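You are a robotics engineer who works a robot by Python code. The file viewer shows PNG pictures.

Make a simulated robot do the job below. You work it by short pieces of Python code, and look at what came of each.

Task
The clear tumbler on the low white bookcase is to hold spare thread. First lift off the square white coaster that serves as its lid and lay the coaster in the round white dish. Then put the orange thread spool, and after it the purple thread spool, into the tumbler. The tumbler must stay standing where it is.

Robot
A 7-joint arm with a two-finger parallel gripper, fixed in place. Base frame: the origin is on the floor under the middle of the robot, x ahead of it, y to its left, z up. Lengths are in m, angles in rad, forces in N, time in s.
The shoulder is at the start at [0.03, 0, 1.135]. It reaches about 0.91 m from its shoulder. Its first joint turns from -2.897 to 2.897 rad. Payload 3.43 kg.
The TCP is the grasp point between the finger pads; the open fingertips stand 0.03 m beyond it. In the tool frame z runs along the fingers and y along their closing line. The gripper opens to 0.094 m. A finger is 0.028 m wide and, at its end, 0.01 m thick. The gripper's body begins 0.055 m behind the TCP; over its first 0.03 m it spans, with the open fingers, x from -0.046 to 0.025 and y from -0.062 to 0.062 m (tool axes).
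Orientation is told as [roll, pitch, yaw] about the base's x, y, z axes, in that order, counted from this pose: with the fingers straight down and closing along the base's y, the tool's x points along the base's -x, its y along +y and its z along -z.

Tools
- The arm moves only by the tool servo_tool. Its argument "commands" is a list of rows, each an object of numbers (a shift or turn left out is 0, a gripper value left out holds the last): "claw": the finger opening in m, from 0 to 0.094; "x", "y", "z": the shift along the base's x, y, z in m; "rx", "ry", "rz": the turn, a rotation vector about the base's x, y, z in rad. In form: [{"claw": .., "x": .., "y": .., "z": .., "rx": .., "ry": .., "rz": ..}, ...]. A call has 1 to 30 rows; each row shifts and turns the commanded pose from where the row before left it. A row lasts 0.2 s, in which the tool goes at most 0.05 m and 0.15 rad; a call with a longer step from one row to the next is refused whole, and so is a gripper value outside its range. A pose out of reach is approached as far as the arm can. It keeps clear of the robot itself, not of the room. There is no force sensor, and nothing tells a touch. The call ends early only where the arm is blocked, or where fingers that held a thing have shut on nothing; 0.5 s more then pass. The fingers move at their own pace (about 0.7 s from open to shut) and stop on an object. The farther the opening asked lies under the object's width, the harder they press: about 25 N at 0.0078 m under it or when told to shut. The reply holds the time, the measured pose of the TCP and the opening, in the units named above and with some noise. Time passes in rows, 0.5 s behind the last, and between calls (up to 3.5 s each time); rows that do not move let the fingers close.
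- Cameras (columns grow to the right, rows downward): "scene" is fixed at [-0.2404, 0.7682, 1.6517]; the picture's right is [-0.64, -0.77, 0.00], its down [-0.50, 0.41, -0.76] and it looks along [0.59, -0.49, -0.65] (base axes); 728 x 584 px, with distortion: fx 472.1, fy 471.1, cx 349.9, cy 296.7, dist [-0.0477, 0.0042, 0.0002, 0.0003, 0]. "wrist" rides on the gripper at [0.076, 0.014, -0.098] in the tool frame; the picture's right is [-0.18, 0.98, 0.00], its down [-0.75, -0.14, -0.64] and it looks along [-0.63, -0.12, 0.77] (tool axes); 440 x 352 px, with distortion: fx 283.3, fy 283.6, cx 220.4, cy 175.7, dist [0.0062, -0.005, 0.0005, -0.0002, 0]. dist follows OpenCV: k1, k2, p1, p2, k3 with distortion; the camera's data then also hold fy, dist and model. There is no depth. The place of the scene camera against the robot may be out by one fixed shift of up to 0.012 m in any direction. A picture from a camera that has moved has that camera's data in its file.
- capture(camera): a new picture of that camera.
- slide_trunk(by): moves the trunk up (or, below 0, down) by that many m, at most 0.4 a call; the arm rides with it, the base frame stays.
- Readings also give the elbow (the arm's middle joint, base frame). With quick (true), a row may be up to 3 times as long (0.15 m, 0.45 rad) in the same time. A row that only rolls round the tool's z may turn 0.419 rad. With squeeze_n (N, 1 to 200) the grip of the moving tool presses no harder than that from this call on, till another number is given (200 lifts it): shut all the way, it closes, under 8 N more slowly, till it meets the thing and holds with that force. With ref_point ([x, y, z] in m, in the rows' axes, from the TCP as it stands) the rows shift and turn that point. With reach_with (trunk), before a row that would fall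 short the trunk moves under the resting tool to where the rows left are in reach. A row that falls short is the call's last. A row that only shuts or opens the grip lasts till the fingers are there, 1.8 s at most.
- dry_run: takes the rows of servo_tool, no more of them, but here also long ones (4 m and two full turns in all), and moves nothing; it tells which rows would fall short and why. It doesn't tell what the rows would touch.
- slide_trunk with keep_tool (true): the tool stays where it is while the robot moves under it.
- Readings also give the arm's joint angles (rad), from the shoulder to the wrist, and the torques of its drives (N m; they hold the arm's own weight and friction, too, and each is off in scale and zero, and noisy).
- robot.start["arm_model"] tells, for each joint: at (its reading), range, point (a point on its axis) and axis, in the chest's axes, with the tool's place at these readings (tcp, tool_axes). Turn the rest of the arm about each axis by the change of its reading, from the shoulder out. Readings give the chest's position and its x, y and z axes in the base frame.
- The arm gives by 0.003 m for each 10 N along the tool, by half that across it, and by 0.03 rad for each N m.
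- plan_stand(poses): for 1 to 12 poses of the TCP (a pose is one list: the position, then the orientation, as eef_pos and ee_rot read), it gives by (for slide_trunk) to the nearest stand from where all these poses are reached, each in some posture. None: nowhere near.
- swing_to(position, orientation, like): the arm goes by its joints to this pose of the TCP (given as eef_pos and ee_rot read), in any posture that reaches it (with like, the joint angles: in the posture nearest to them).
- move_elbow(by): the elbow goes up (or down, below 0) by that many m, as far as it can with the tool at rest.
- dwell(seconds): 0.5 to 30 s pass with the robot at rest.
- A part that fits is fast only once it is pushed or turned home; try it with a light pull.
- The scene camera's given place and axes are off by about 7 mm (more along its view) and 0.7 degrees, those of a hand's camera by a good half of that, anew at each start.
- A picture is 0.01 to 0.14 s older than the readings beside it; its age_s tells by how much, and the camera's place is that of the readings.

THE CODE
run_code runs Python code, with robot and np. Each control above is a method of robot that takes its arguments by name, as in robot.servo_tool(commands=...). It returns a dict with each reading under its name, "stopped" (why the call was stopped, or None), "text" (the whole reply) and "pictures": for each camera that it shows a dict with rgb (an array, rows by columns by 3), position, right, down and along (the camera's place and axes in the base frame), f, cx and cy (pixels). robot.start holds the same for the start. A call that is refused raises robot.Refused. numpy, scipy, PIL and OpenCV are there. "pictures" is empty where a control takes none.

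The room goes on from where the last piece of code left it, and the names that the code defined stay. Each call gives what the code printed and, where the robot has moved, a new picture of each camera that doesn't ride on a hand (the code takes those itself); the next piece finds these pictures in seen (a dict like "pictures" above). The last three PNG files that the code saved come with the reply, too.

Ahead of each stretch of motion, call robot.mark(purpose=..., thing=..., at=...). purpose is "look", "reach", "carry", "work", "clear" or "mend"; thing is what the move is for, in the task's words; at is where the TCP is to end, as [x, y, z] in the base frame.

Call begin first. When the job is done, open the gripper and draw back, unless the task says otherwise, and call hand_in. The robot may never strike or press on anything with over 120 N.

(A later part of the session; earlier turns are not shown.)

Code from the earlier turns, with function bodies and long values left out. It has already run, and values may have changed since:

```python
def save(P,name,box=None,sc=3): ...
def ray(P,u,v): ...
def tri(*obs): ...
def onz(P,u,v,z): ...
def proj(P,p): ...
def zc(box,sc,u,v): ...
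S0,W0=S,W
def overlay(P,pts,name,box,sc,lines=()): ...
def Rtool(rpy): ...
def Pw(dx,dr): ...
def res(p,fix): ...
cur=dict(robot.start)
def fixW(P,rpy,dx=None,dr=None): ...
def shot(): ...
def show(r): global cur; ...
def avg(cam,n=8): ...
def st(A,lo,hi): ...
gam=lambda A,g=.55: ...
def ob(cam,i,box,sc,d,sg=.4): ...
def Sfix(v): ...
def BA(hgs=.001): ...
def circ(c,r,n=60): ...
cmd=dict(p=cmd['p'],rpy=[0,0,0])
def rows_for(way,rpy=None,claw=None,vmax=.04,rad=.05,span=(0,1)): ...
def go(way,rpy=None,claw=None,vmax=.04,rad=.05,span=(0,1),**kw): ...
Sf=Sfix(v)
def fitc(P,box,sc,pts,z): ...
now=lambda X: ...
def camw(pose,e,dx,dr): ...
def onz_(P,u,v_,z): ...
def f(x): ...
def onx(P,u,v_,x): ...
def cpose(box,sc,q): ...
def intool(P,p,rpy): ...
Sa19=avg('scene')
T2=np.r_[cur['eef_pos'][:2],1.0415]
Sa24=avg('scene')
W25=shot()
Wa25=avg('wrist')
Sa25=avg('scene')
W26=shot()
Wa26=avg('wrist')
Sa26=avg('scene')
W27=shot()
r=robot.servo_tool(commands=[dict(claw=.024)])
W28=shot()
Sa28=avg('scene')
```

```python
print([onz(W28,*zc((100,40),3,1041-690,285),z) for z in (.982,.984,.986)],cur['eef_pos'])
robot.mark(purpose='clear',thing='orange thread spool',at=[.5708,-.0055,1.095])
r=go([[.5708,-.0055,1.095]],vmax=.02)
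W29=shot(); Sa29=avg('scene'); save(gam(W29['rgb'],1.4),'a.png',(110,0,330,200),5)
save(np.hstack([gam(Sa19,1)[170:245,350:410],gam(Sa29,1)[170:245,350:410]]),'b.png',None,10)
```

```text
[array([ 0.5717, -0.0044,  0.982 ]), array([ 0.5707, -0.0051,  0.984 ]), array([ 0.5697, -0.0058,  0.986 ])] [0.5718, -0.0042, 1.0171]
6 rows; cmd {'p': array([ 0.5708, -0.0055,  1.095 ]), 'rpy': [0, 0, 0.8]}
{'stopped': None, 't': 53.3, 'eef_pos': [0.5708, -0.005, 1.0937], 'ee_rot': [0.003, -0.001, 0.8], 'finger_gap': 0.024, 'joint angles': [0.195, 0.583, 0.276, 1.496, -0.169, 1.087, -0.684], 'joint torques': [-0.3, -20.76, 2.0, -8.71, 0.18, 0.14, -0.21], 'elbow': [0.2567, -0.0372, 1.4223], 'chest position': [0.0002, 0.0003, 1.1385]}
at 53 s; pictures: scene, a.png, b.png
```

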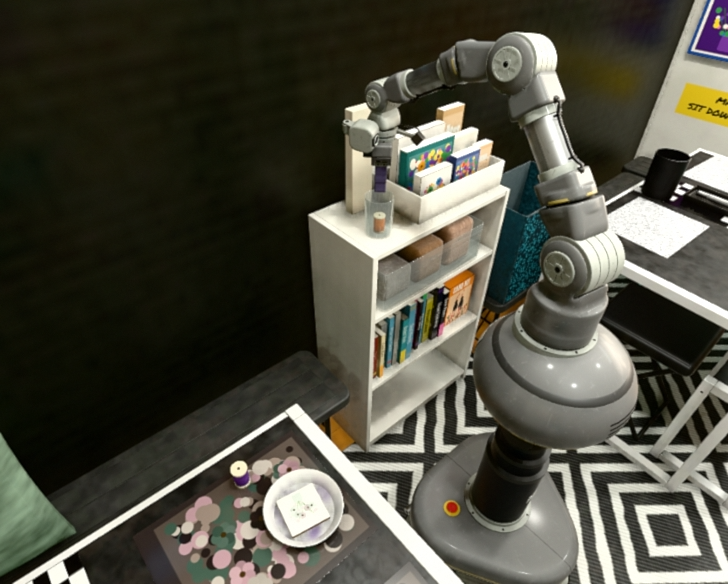

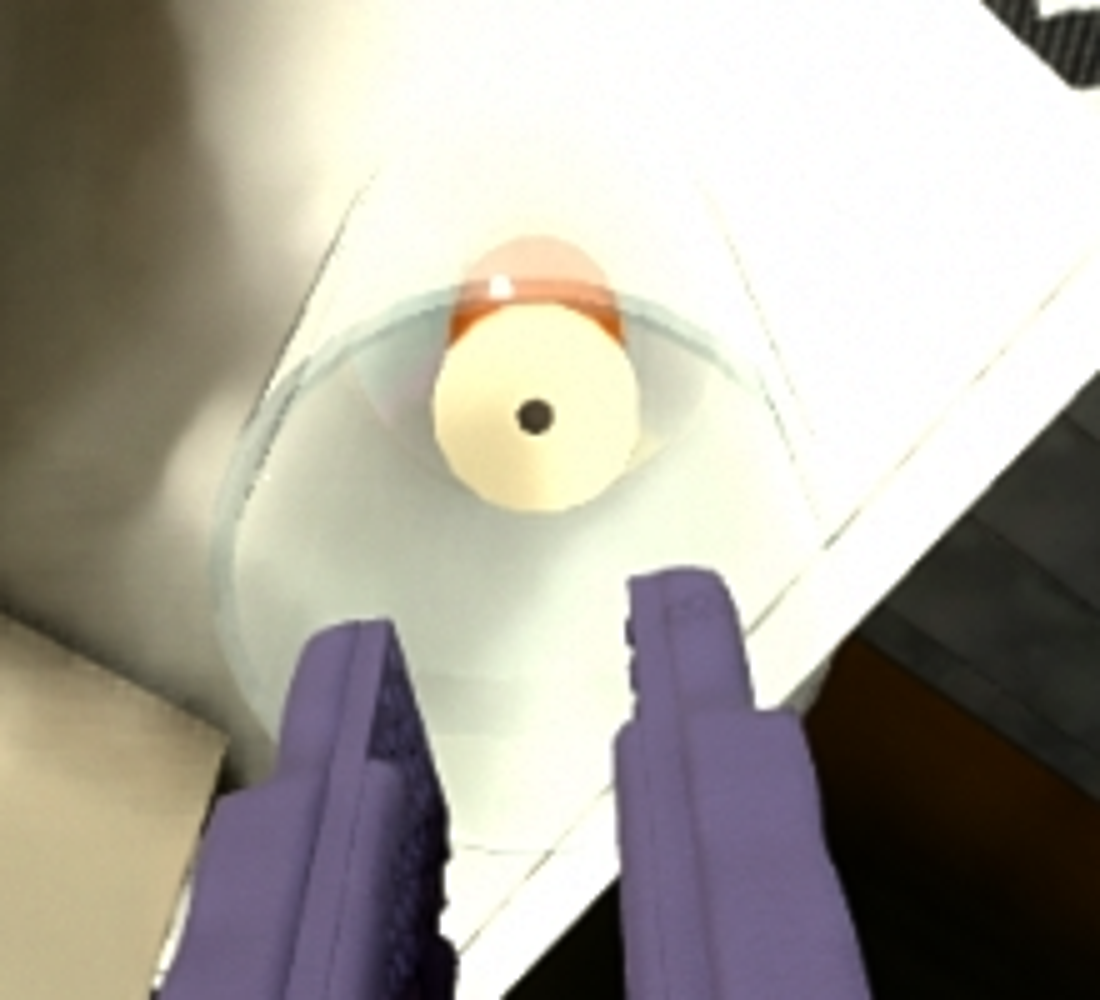

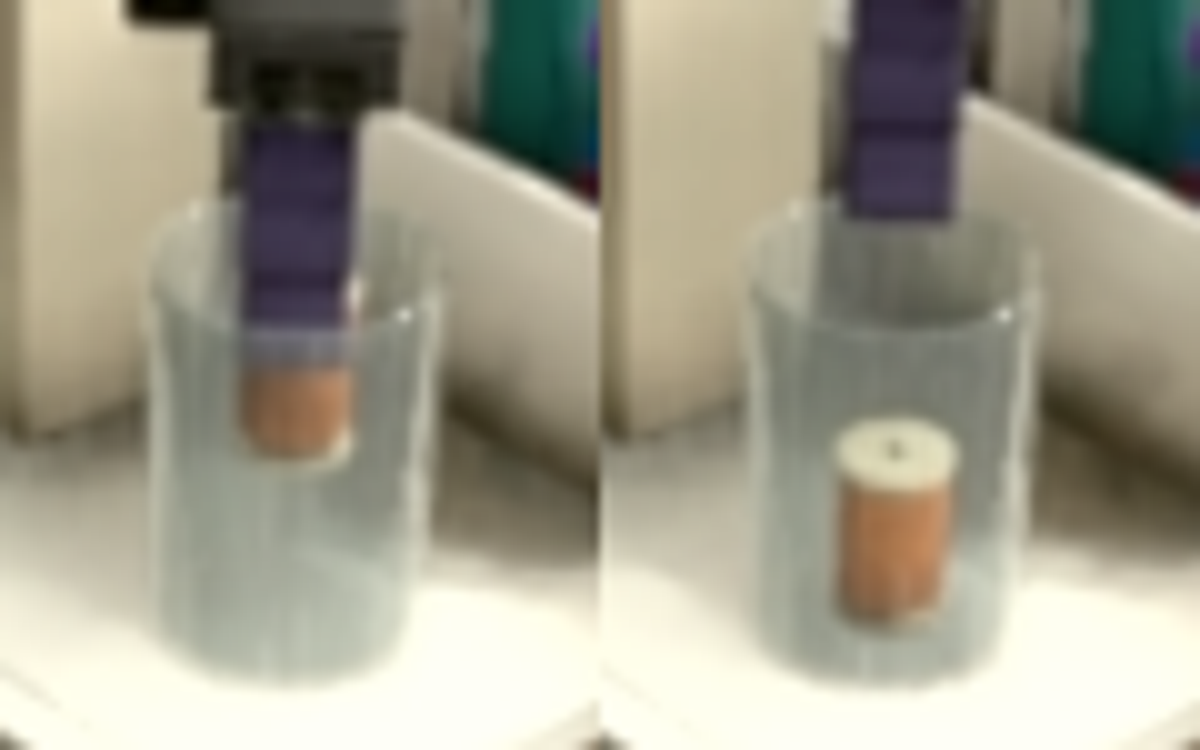

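```python
OT,_=tri((W28,*zc((100,40),3,351,285)),(W29,*zc((110,0),5,535,416))); print('orange top',OT,_, tri((W29,*zc((110,0),5,535,416)),(Sf,*zc((350,170),10,296,451))))
robot.mark(purpose='reach',thing='purple thread spool',at=[.271,.630,.818])
r=go([[.48,.22,1.135],[.275,.62,.94],[.271,.630,.85]],claw=(.055,5),vmax=.044,rad=.12)
W30=shot()
overlay(W30,[[.271,.6305,.801]],'a.png',(110,40,330,240),5,[circ([.271,.6305,.801],.016)])
```

```text
orange top [ 0.5663 -0.0085  0.9931] [0.0004, 0.0004] (array([ 0.5702, -0.0064,  0.9826]), [0.0003, 0.0003])
21 rows; cmd {'p': array([0.271, 0.63 , 0.85 ]), 'rpy': [0, 0, 0.8]}
{'stopped': None, 't': 57.8, 'eef_pos': [0.2695, 0.6308, 0.8493], 'ee_rot': [-0.001, 0.002, 0.799], 'finger_gap': 0.0553, 'joint angles': [-1.103, 1.356, 0.309, 0.737, -0.342, 1.087, 0.536], 'joint torques': [0.01, -29.12, 2.17, -7.83, -0.02, -0.04, -0.18], 'elbow': [0.1851, 0.3279, 1.1805], 'chest position': [0.0002, 0.0006, 1.1383]}
at 58 s; pictures: scene, a.png
```

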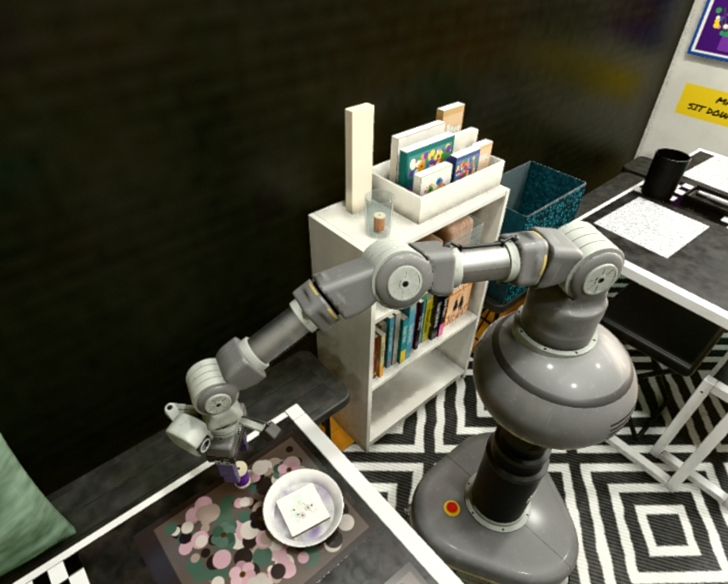

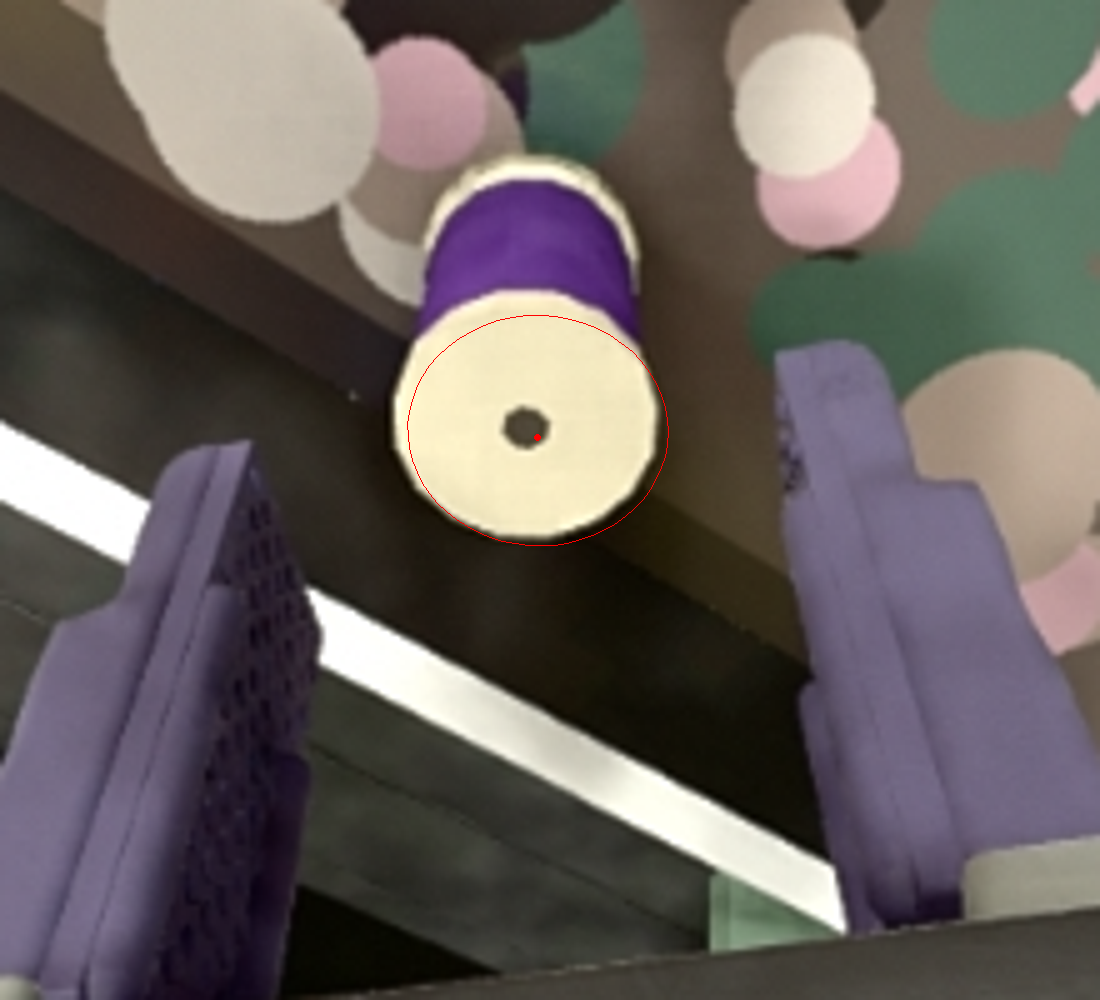

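```python
pp=onz(W30,*zc((110,40),5,526,428),.801); print(pp)
tg=[float(pp[0]),float(pp[1]),.819]
robot.mark(purpose='reach',thing='purple thread spool',at=tg)
rows=rows_for([tg],vmax=.013)+[{},dict(claw=.023)]
r=robot.servo_tool(commands=rows,squeeze_n=15); cmd['p']=np.array(tg); show(r)
pg=(np.array(cur['eef_pos']),cur['ee_rot'])
W31=shot(); save(W31,'a.png',(110,40,330,240),5)
```

```text
[0.2708 0.6286 0.801 ]
{'stopped': None, 't': 60.3, 'eef_pos': [0.2713, 0.6297, 0.8185], 'ee_rot': [-0.002, 0.003, 0.801], 'finger_gap': 0.0306, 'joint angles': [-1.108, 1.422, 0.302, 0.689, -0.344, 1.065, 0.525], 'joint torques': [-0.04, -28.34, 2.29, -8.33, 0.07, 0.0, -0.24], 'elbow': [0.1846, 0.332, 1.1575], 'chest position': [0.0002, 0.0006, 1.1383]}
at 60 s; pictures: scene, a.png
```

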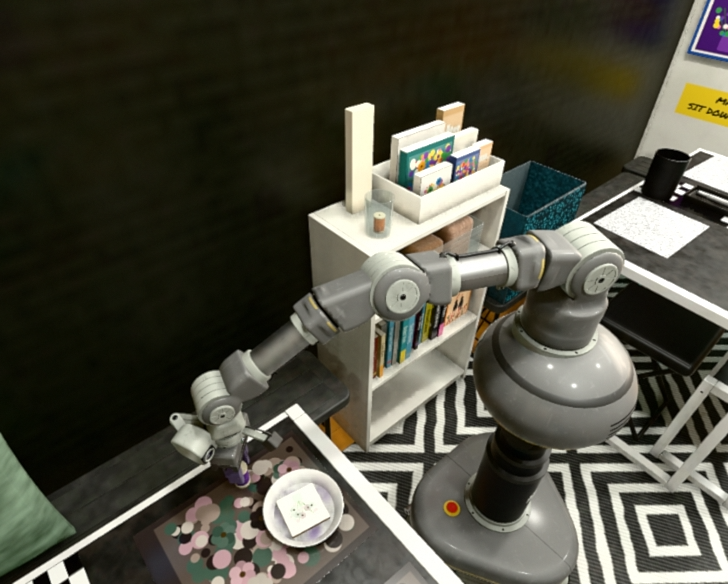

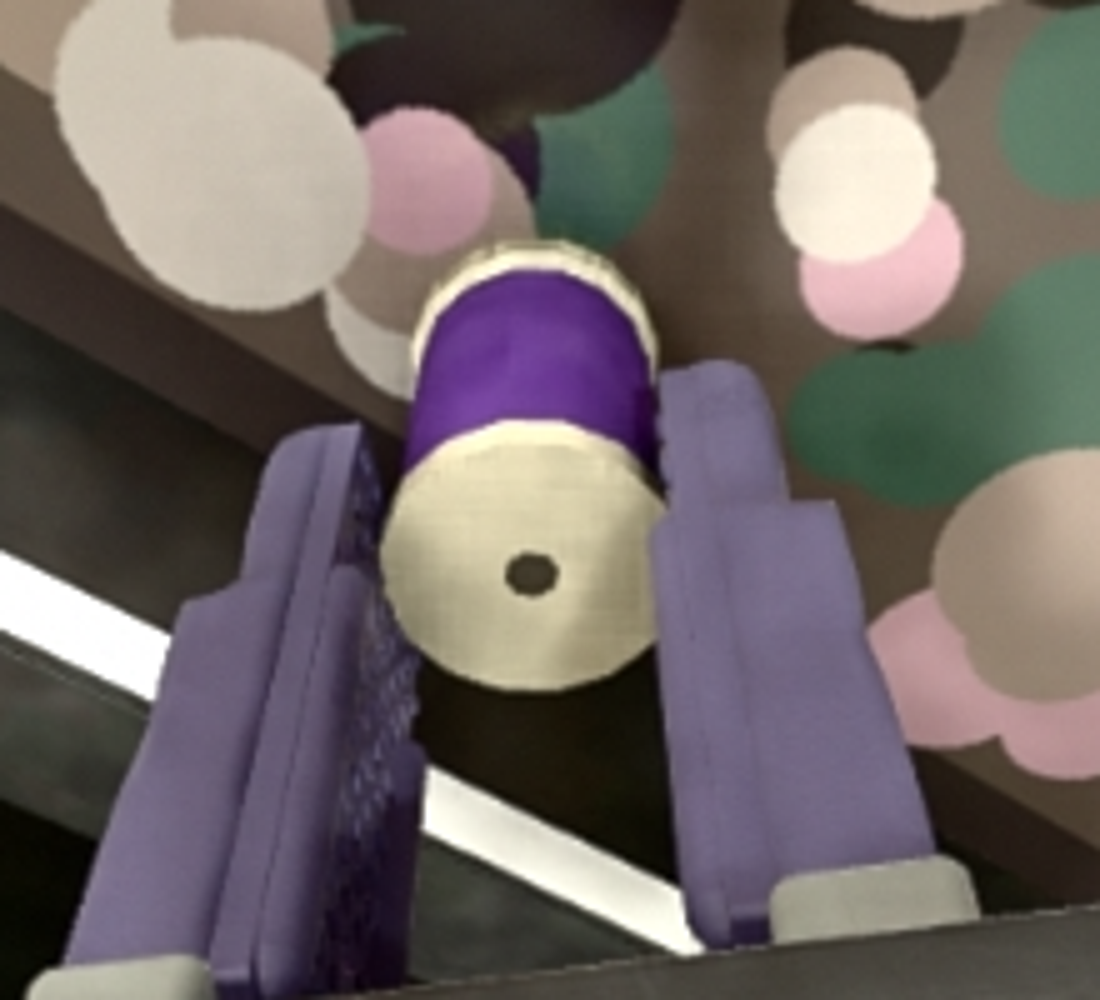

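```python
robot.mark(purpose='carry',thing='purple thread spool',at=[.5705,-.0055,1.052])
r=go([[.273,.618,.95],[.47,.25,1.15],[.5705,-.0055,1.16],[.5705,-.0055,1.122]],vmax=.044,rad=.09)
W32=shot(); Wa32=avg('wrist'); Sa32=avg('scene')
T2=np.r_[cur['eef_pos'][:2],1.0415]
overlay(dict(W32,rgb=gam(Wa32,1.4)),[[T2[0],T2[1],.984]],'a.png',(110,0,330,200),5,[circ(T2,.0394)])
save(gam(Sa32,1),'b.png',(340,140,420,245),10)
```

```text
23 rows; cmd {'p': array([ 0.5705, -0.0055,  1.122 ]), 'rpy': [0, 0, 0.8]}
{'stopped': None, 't': 65.4, 'eef_pos': [0.5702, -0.0052, 1.1209], 'ee_rot': [-0.002, 0.003, 0.801], 'finger_gap': 0.0304, 'joint angles': [0.182, 0.552, 0.258, 1.459, -0.152, 1.15, -0.7], 'joint torques': [-0.2, -21.16, 1.98, -8.38, 0.13, 0.03, -0.21], 'elbow': [0.2504, -0.0319, 1.426], 'chest position': [0.0012, 0.0, 1.1382]}
at 65 s; pictures: scene, a.png, b.png
```

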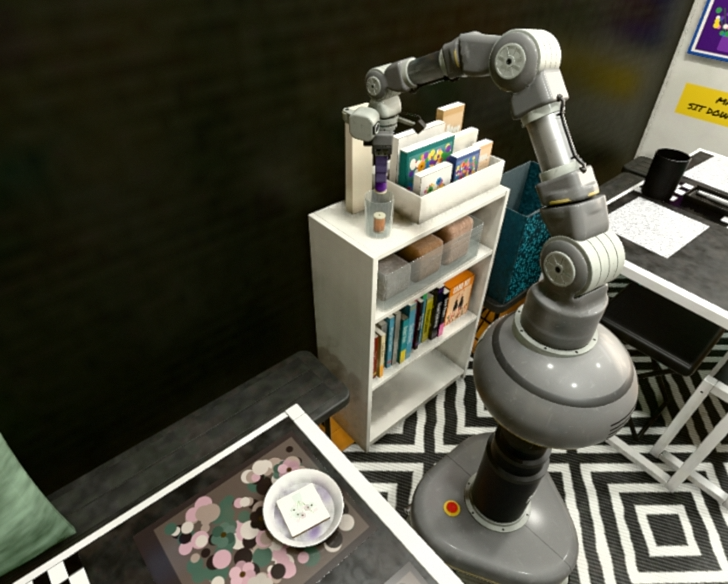

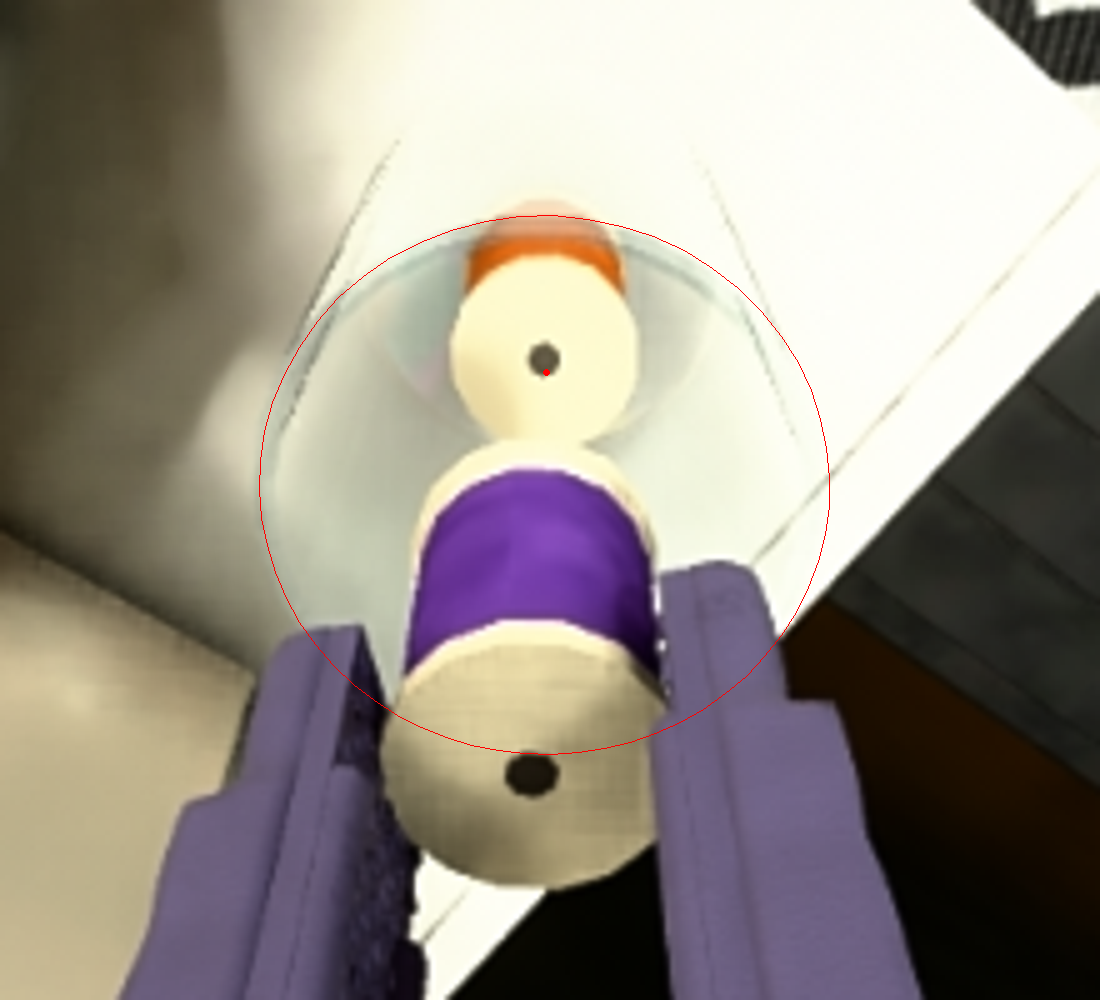

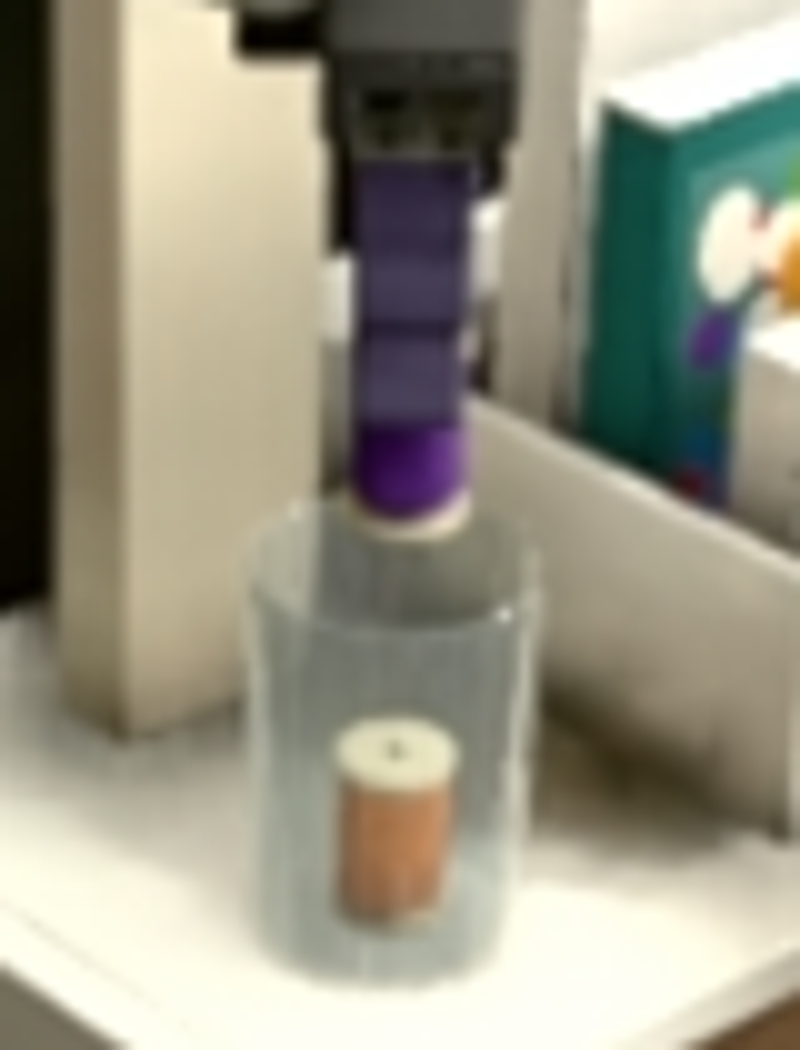

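```python
robot.mark(purpose='carry',thing='purple thread spool',at=[.5703,-.0058,1.0525])
r=go([[.5703,-.0058,1.0525]],vmax=.013)
W33=shot(); Wa33=avg('wrist'); Sa33=avg('scene')
save(gam(Wa33,1.3),'a.png',(100,40,340,270),4.5)
save(np.hstack([gam(Sa32,1)[170:245,350:410],gam(Sa33,1)[170:245,350:410]]),'b.png',None,10)
```

```text
8 rows; cmd {'p': array([ 0.5703, -0.0058,  1.0525]), 'rpy': [0, 0, 0.8]}
{'stopped': None, 't': 67.3, 'eef_pos': [0.5701, -0.0065, 1.0516], 'ee_rot': [-0.002, 0.003, 0.801], 'finger_gap': 0.0304, 'joint angles': [0.175, 0.627, 0.241, 1.553, -0.173, 0.983, -0.682], 'joint torques': [-0.14, -22.19, 1.64, -8.09, 0.02, -0.02, -0.24], 'elbow': [0.2694, -0.0345, 1.4099], 'chest position': [0.0011, 0.0, 1.1382]}
at 67 s; pictures: scene, a.png, b.png
```

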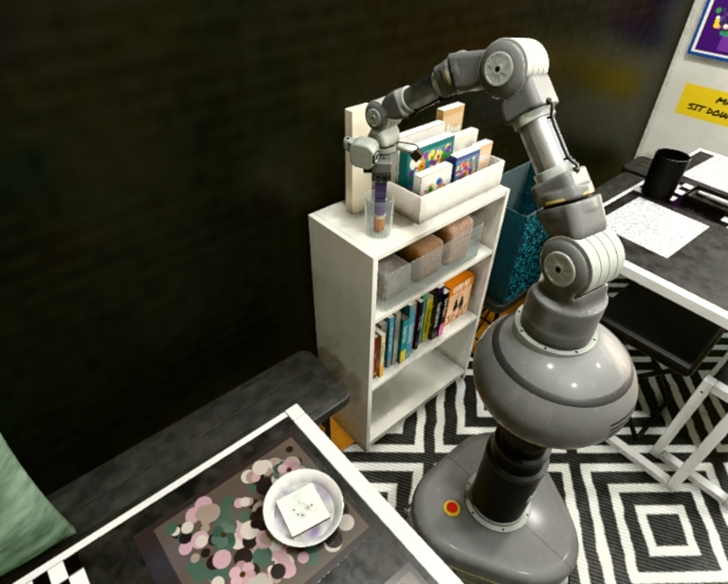

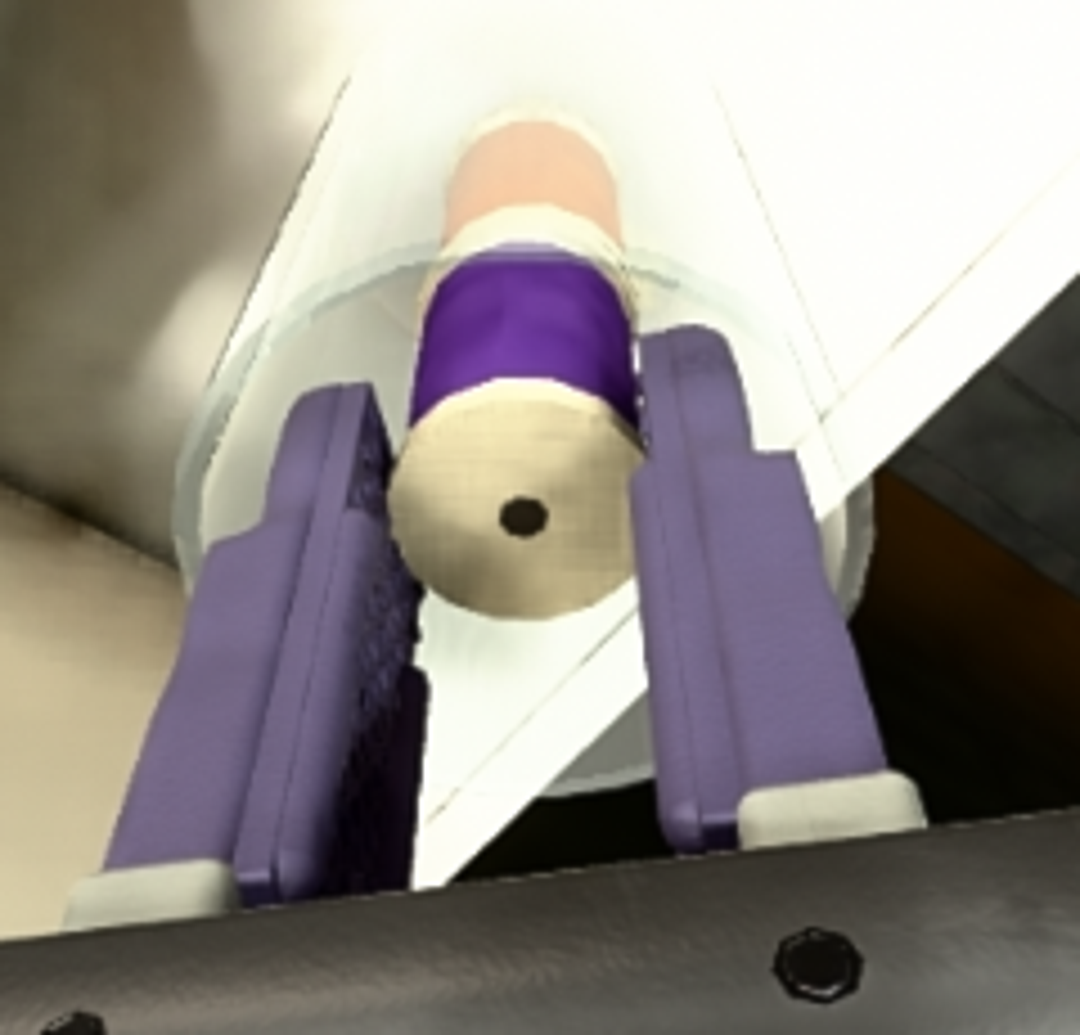

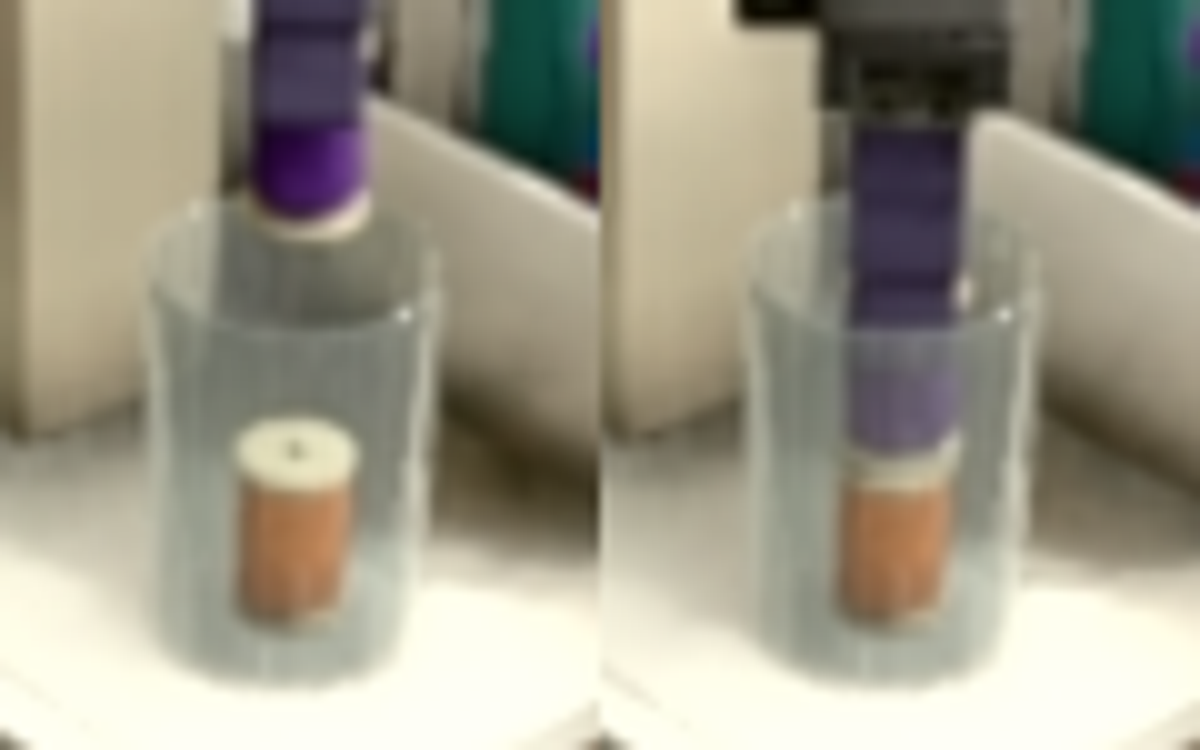

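```python
robot.mark(purpose='carry',thing='purple thread spool',at=[.5711,-.005,1.05])
r=go([[.5711,-.005,1.05]],vmax=.004)
robot.mark(purpose='clear',thing='purple thread spool',at=[.5711,-.005,1.05])
r=robot.servo_tool(commands=[dict(claw=.035)]); show(r)
W34=shot(); Wa34=avg('wrist'); Sa34=avg('scene')
save(gam(Wa34,1.3),'a.png',(100,40,340,270),4.5)
save(np.hstack([gam(Sa33,1)[170:245,350:410],gam(Sa34,1)[170:245,350:410]]),'b.png',None,10)
```

```text
1 rows; cmd {'p': array([ 0.5711, -0.005 ,  1.05  ]), 'rpy': [0, 0, 0.8]}
{'stopped': None, 't': 67.7, 'eef_pos': [0.5702, -0.0057, 1.0499], 'ee_rot': [-0.002, 0.003, 0.801], 'finger_gap': 0.0304, 'joint angles': [0.173, 0.63, 0.239, 1.552, -0.173, 0.983, -0.682], 'joint torques': [-0.21, -20.48, 1.6, -7.68, 0.13, 0.02, -0.24], 'elbow': [0.271, -0.0298, 1.4068], 'chest position': [0.001, 0.0, 1.1382]}
{'stopped': None, 't': 68.5, 'eef_pos': [0.5697, -0.0052, 1.0495], 'ee_rot': [-0.002, 0.003, 0.801], 'finger_gap': 0.0345, 'joint angles': [0.173, 0.634, 0.239, 1.552, -0.175, 0.981, -0.681], 'joint torques': [0.24, -21.71, 2.13, -7.66, 0.17, 0.01, -0.26], 'elbow': [0.2727, -0.0326, 1.4043], 'chest position': [0.0011, 0.0, 1.1382]}
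at 69 s; pictures: scene, a.png, b.png
```

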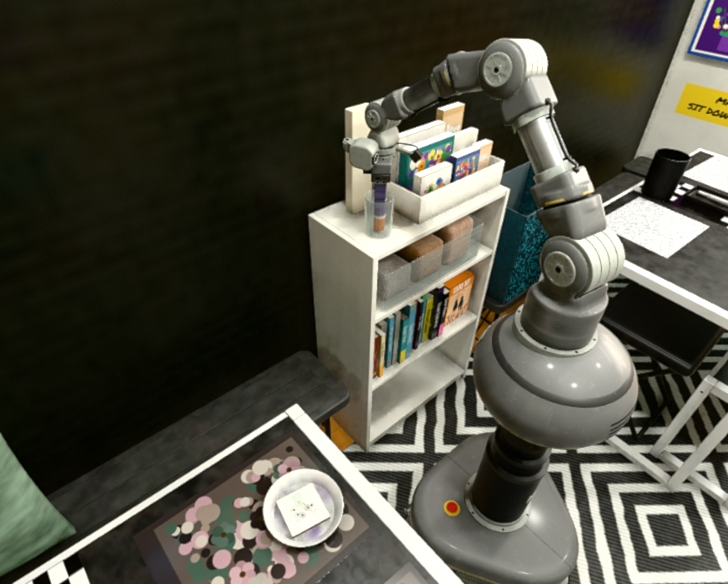

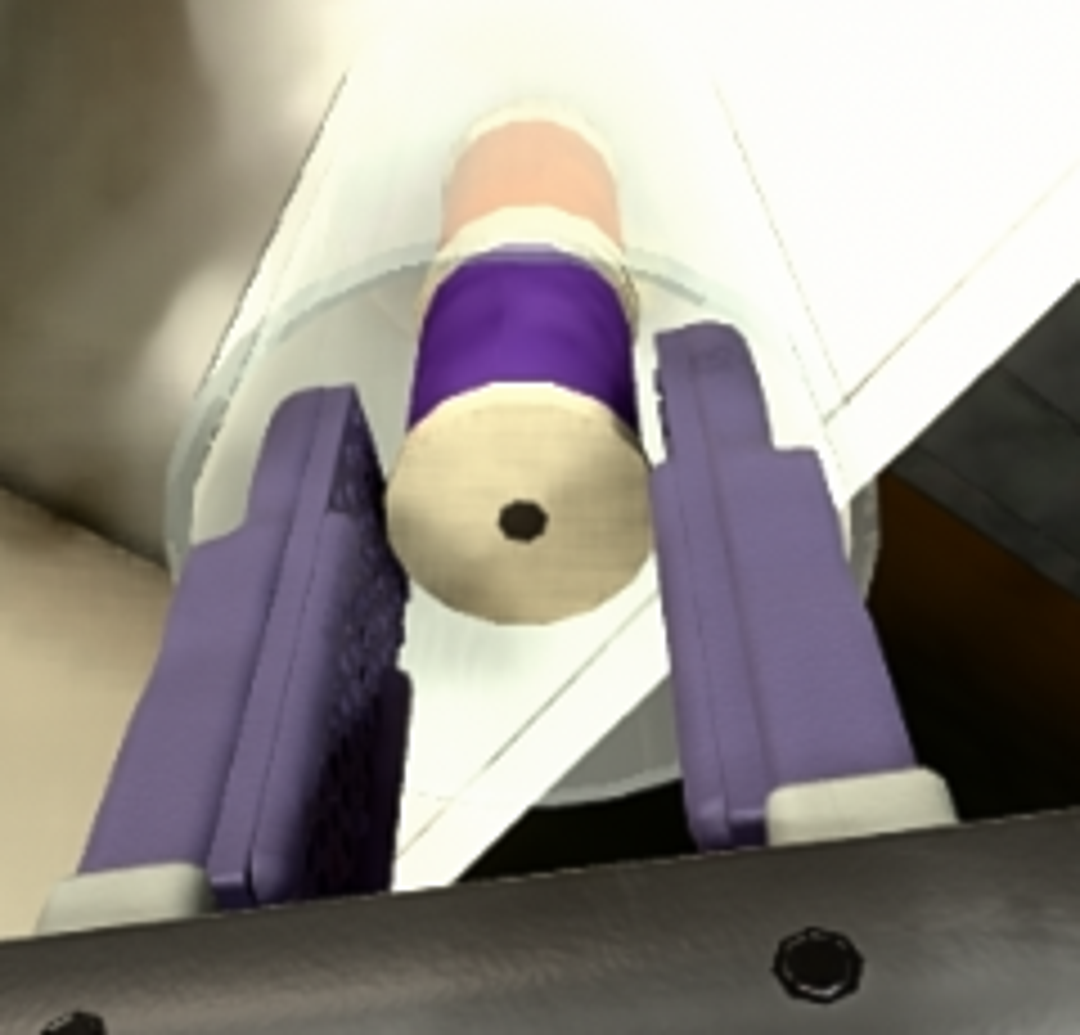

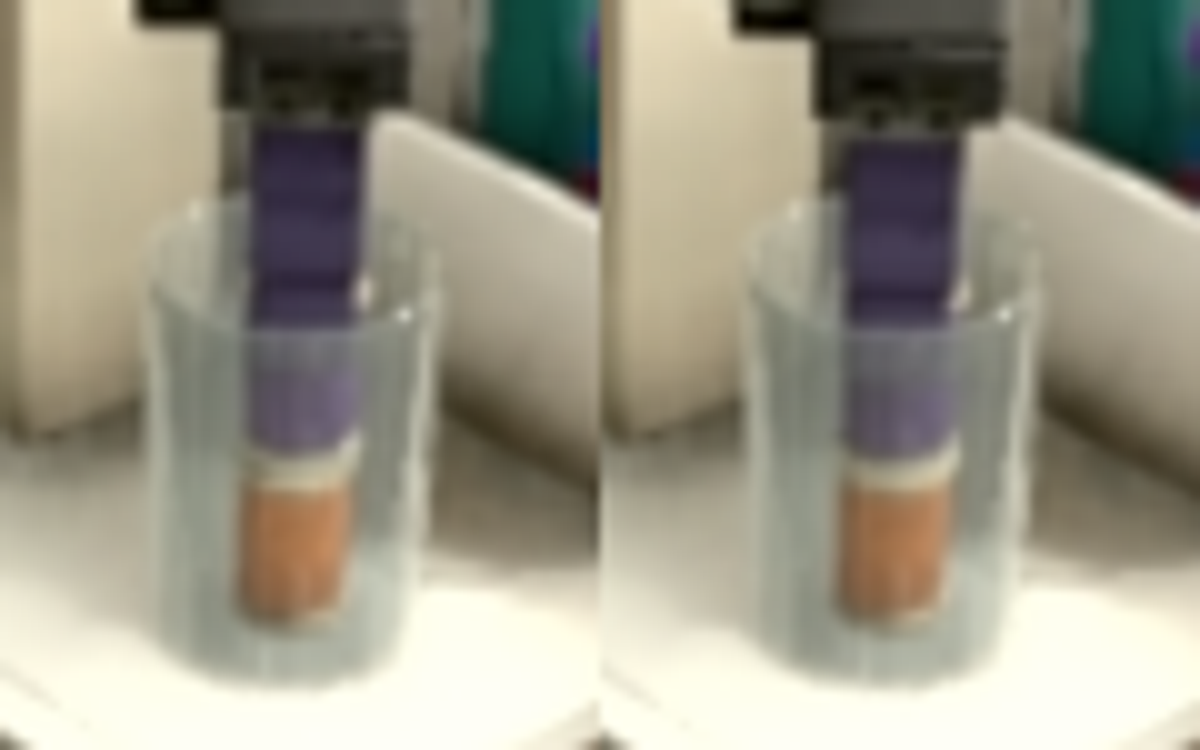

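```python
robot.mark(purpose='clear',thing='purple thread spool',at=[.5711,-.005,1.13])
r=go([[.5711,-.005,1.0555]],vmax=.004)
W35=shot(); Wa35=avg('wrist'); Sa35=avg('scene')
save(gam(Wa35,1.3),'a.png',(100,40,340,270),4.5)
save(np.hstack([gam(Sa34,1)[170:245,350:410],gam(Sa35,1)[170:245,350:410]]),'b.png',None,10)
```

```text
2 rows; cmd {'p': array([ 0.5711, -0.005 ,  1.0555]), 'rpy': [0, 0, 0.8]}
{'stopped': None, 't': 69.3, 'eef_pos': [0.5712, -0.0051, 1.0552], 'ee_rot': [-0.002, 0.003, 0.801], 'finger_gap': 0.0345, 'joint angles': [0.173, 0.627, 0.241, 1.543, -0.171, 0.993, -0.682], 'joint torques': [0.18, -21.84, 2.01, -8.23, 0.16, 0.15, -0.27], 'elbow': [0.2684, -0.0314, 1.4098], 'chest position': [0.0011, 0.0, 1.1382]}
at 69 s; pictures: scene, a.png, b.png
```

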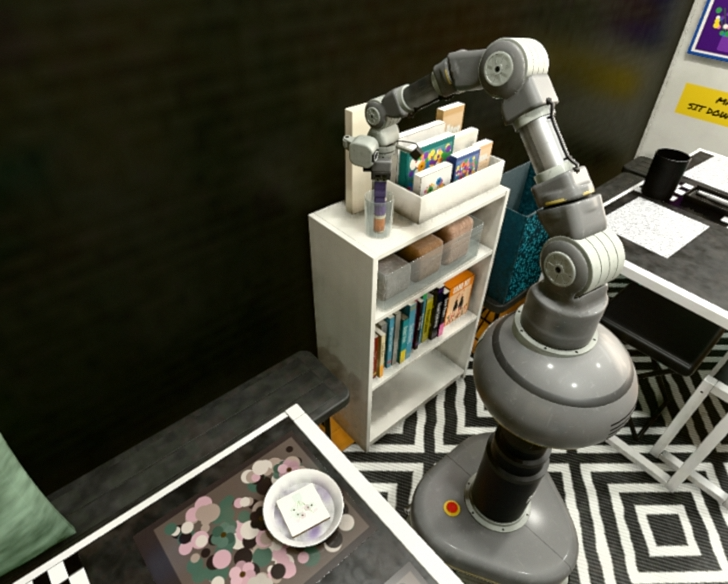

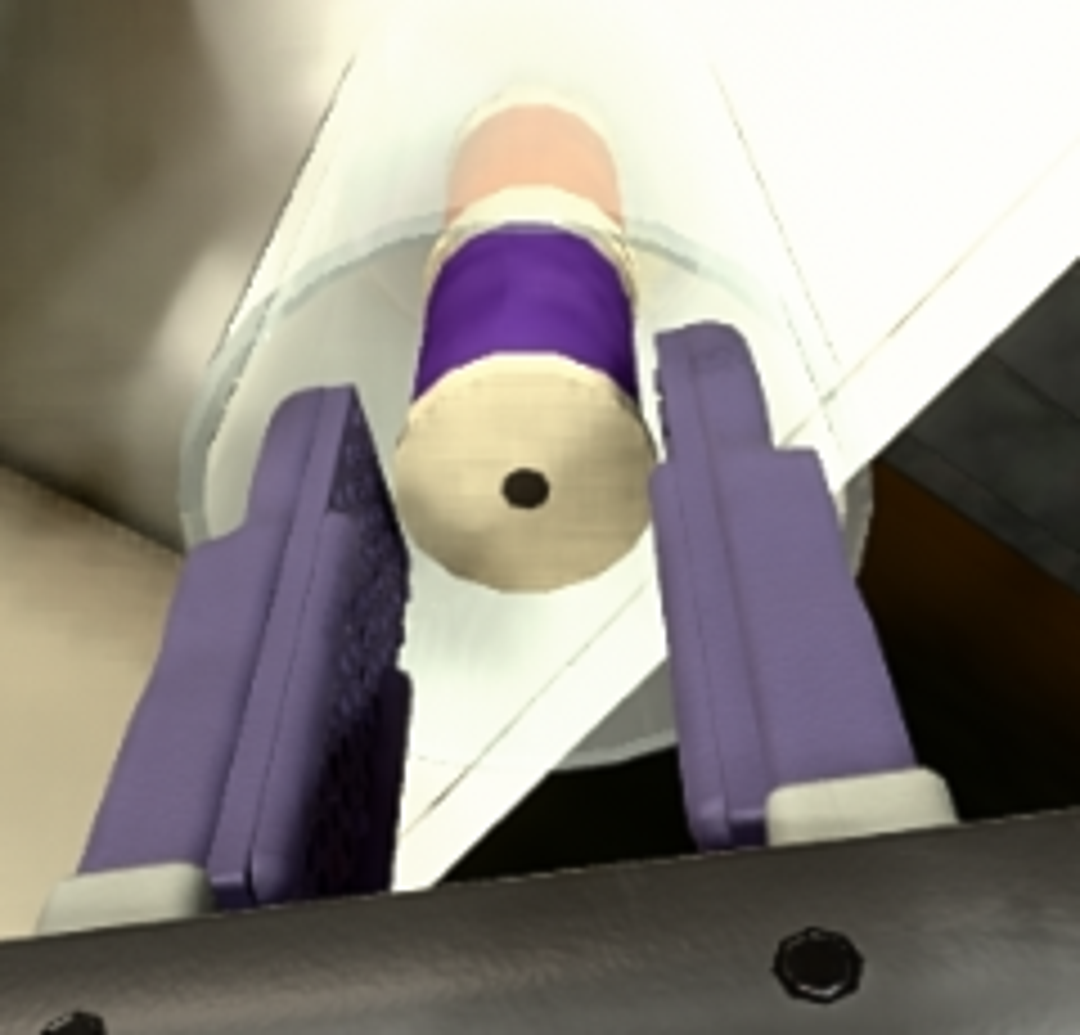

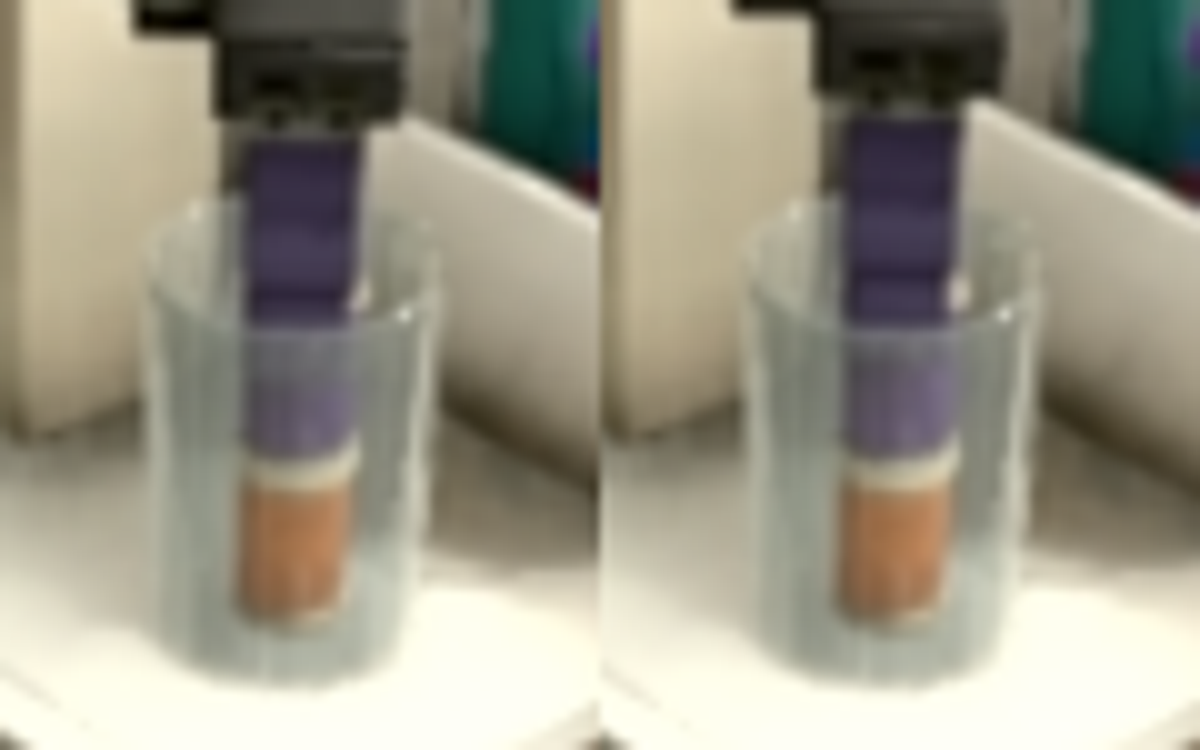

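```python
robot.mark(purpose='clear',thing='purple thread spool',at=[.52,.0,1.23])
r=go([[.5711,-.005,1.16],[.52,.0,1.23]],claw=(.094,4),vmax=.026,rad=.04)
W36=shot(); Sa36=avg('scene'); save(W36,'a.png',None,2)
save(np.hstack([S0['rgb'][95:260,320:450],gam(Sa36,1)[95:260,320:450]]),'b.png',None,5)
save(np.hstack([S0['rgb'][420:580,215:375],gam(Sa36,1)[420:580,215:375]]),'c.png',None,4)
```

```text
10 rows; cmd {'p': array([0.52, 0.  , 1.23]), 'rpy': [0, 0, 0.8]}
{'stopped': None, 't': 71.7, 'eef_pos': [0.5192, 0.0016, 1.2288], 'ee_rot': [0.001, -0.004, 0.801], 'finger_gap': 0.0939, 'joint angles': [0.202, 0.339, 0.274, 1.463, -0.091, 1.354, -0.726], 'joint torques': [0.11, -17.53, 1.17, -8.61, 0.22, 0.15, -0.3], 'elbow': [0.1855, -0.0188, 1.4671], 'chest position': [0.0011, 0.0, 1.1382]}
at 72 s; pictures: scene, a.png, b.png, c.png
```

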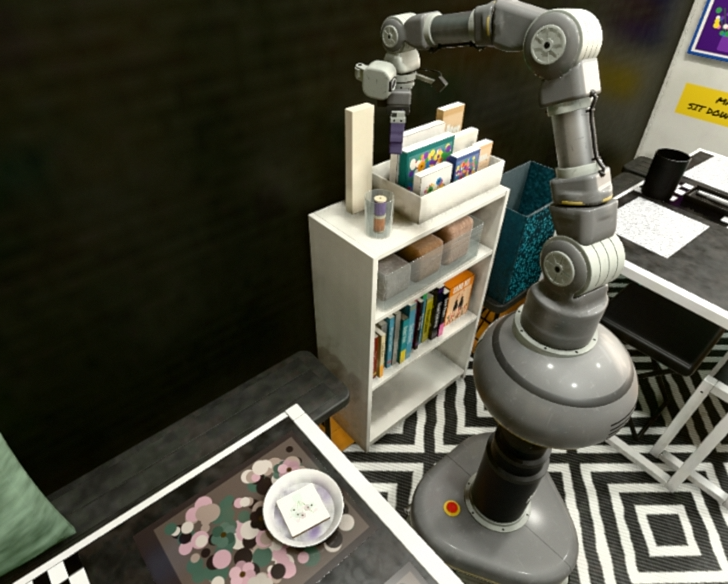

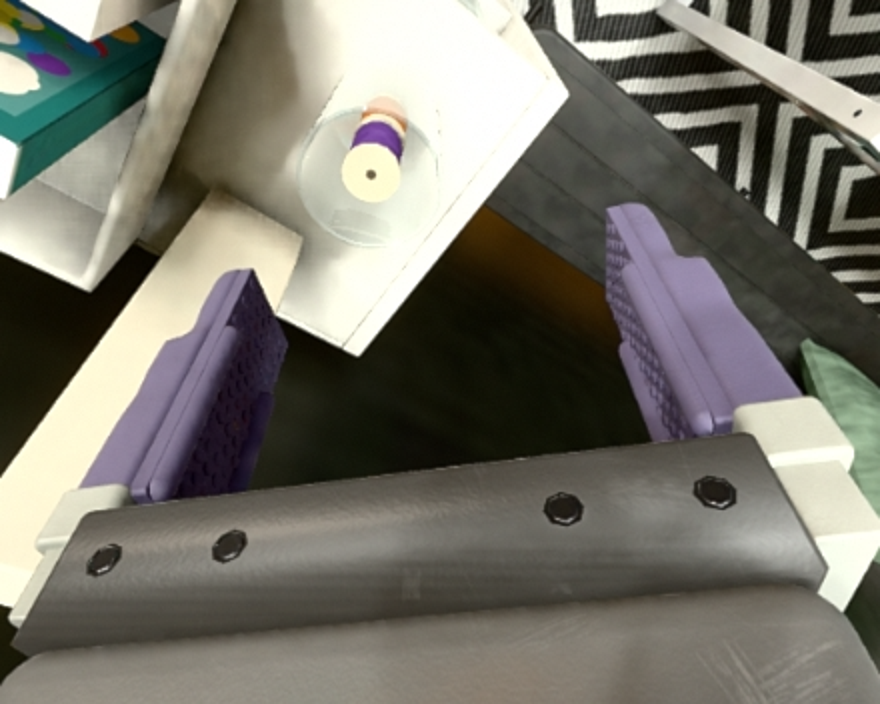

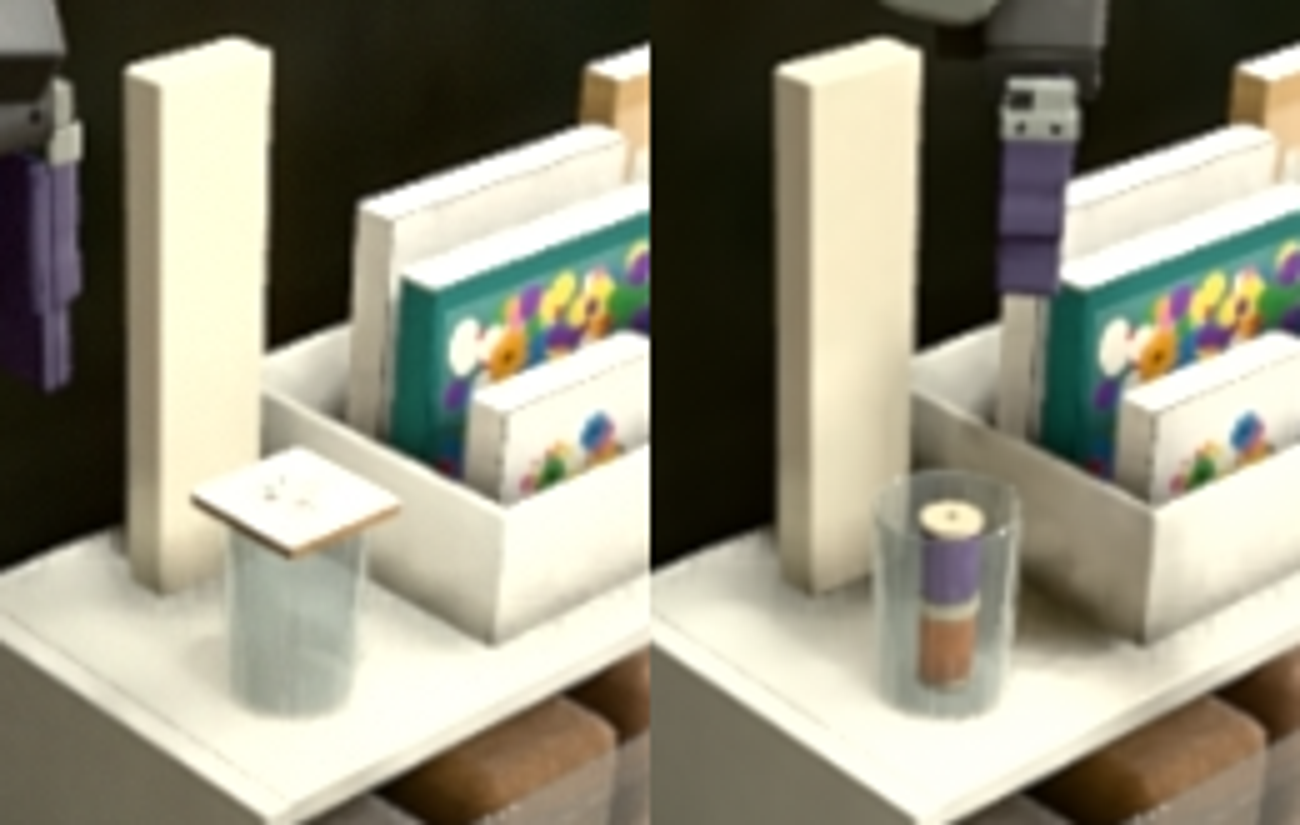

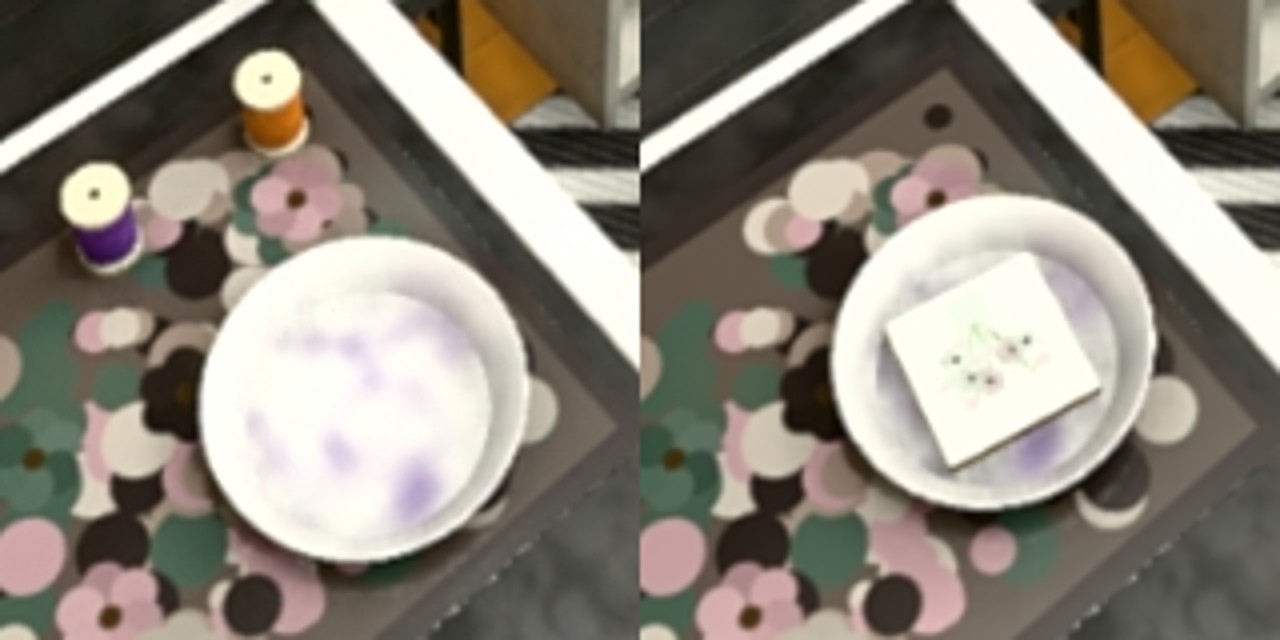

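Request:
hand_in()

```text
Handed in.
```

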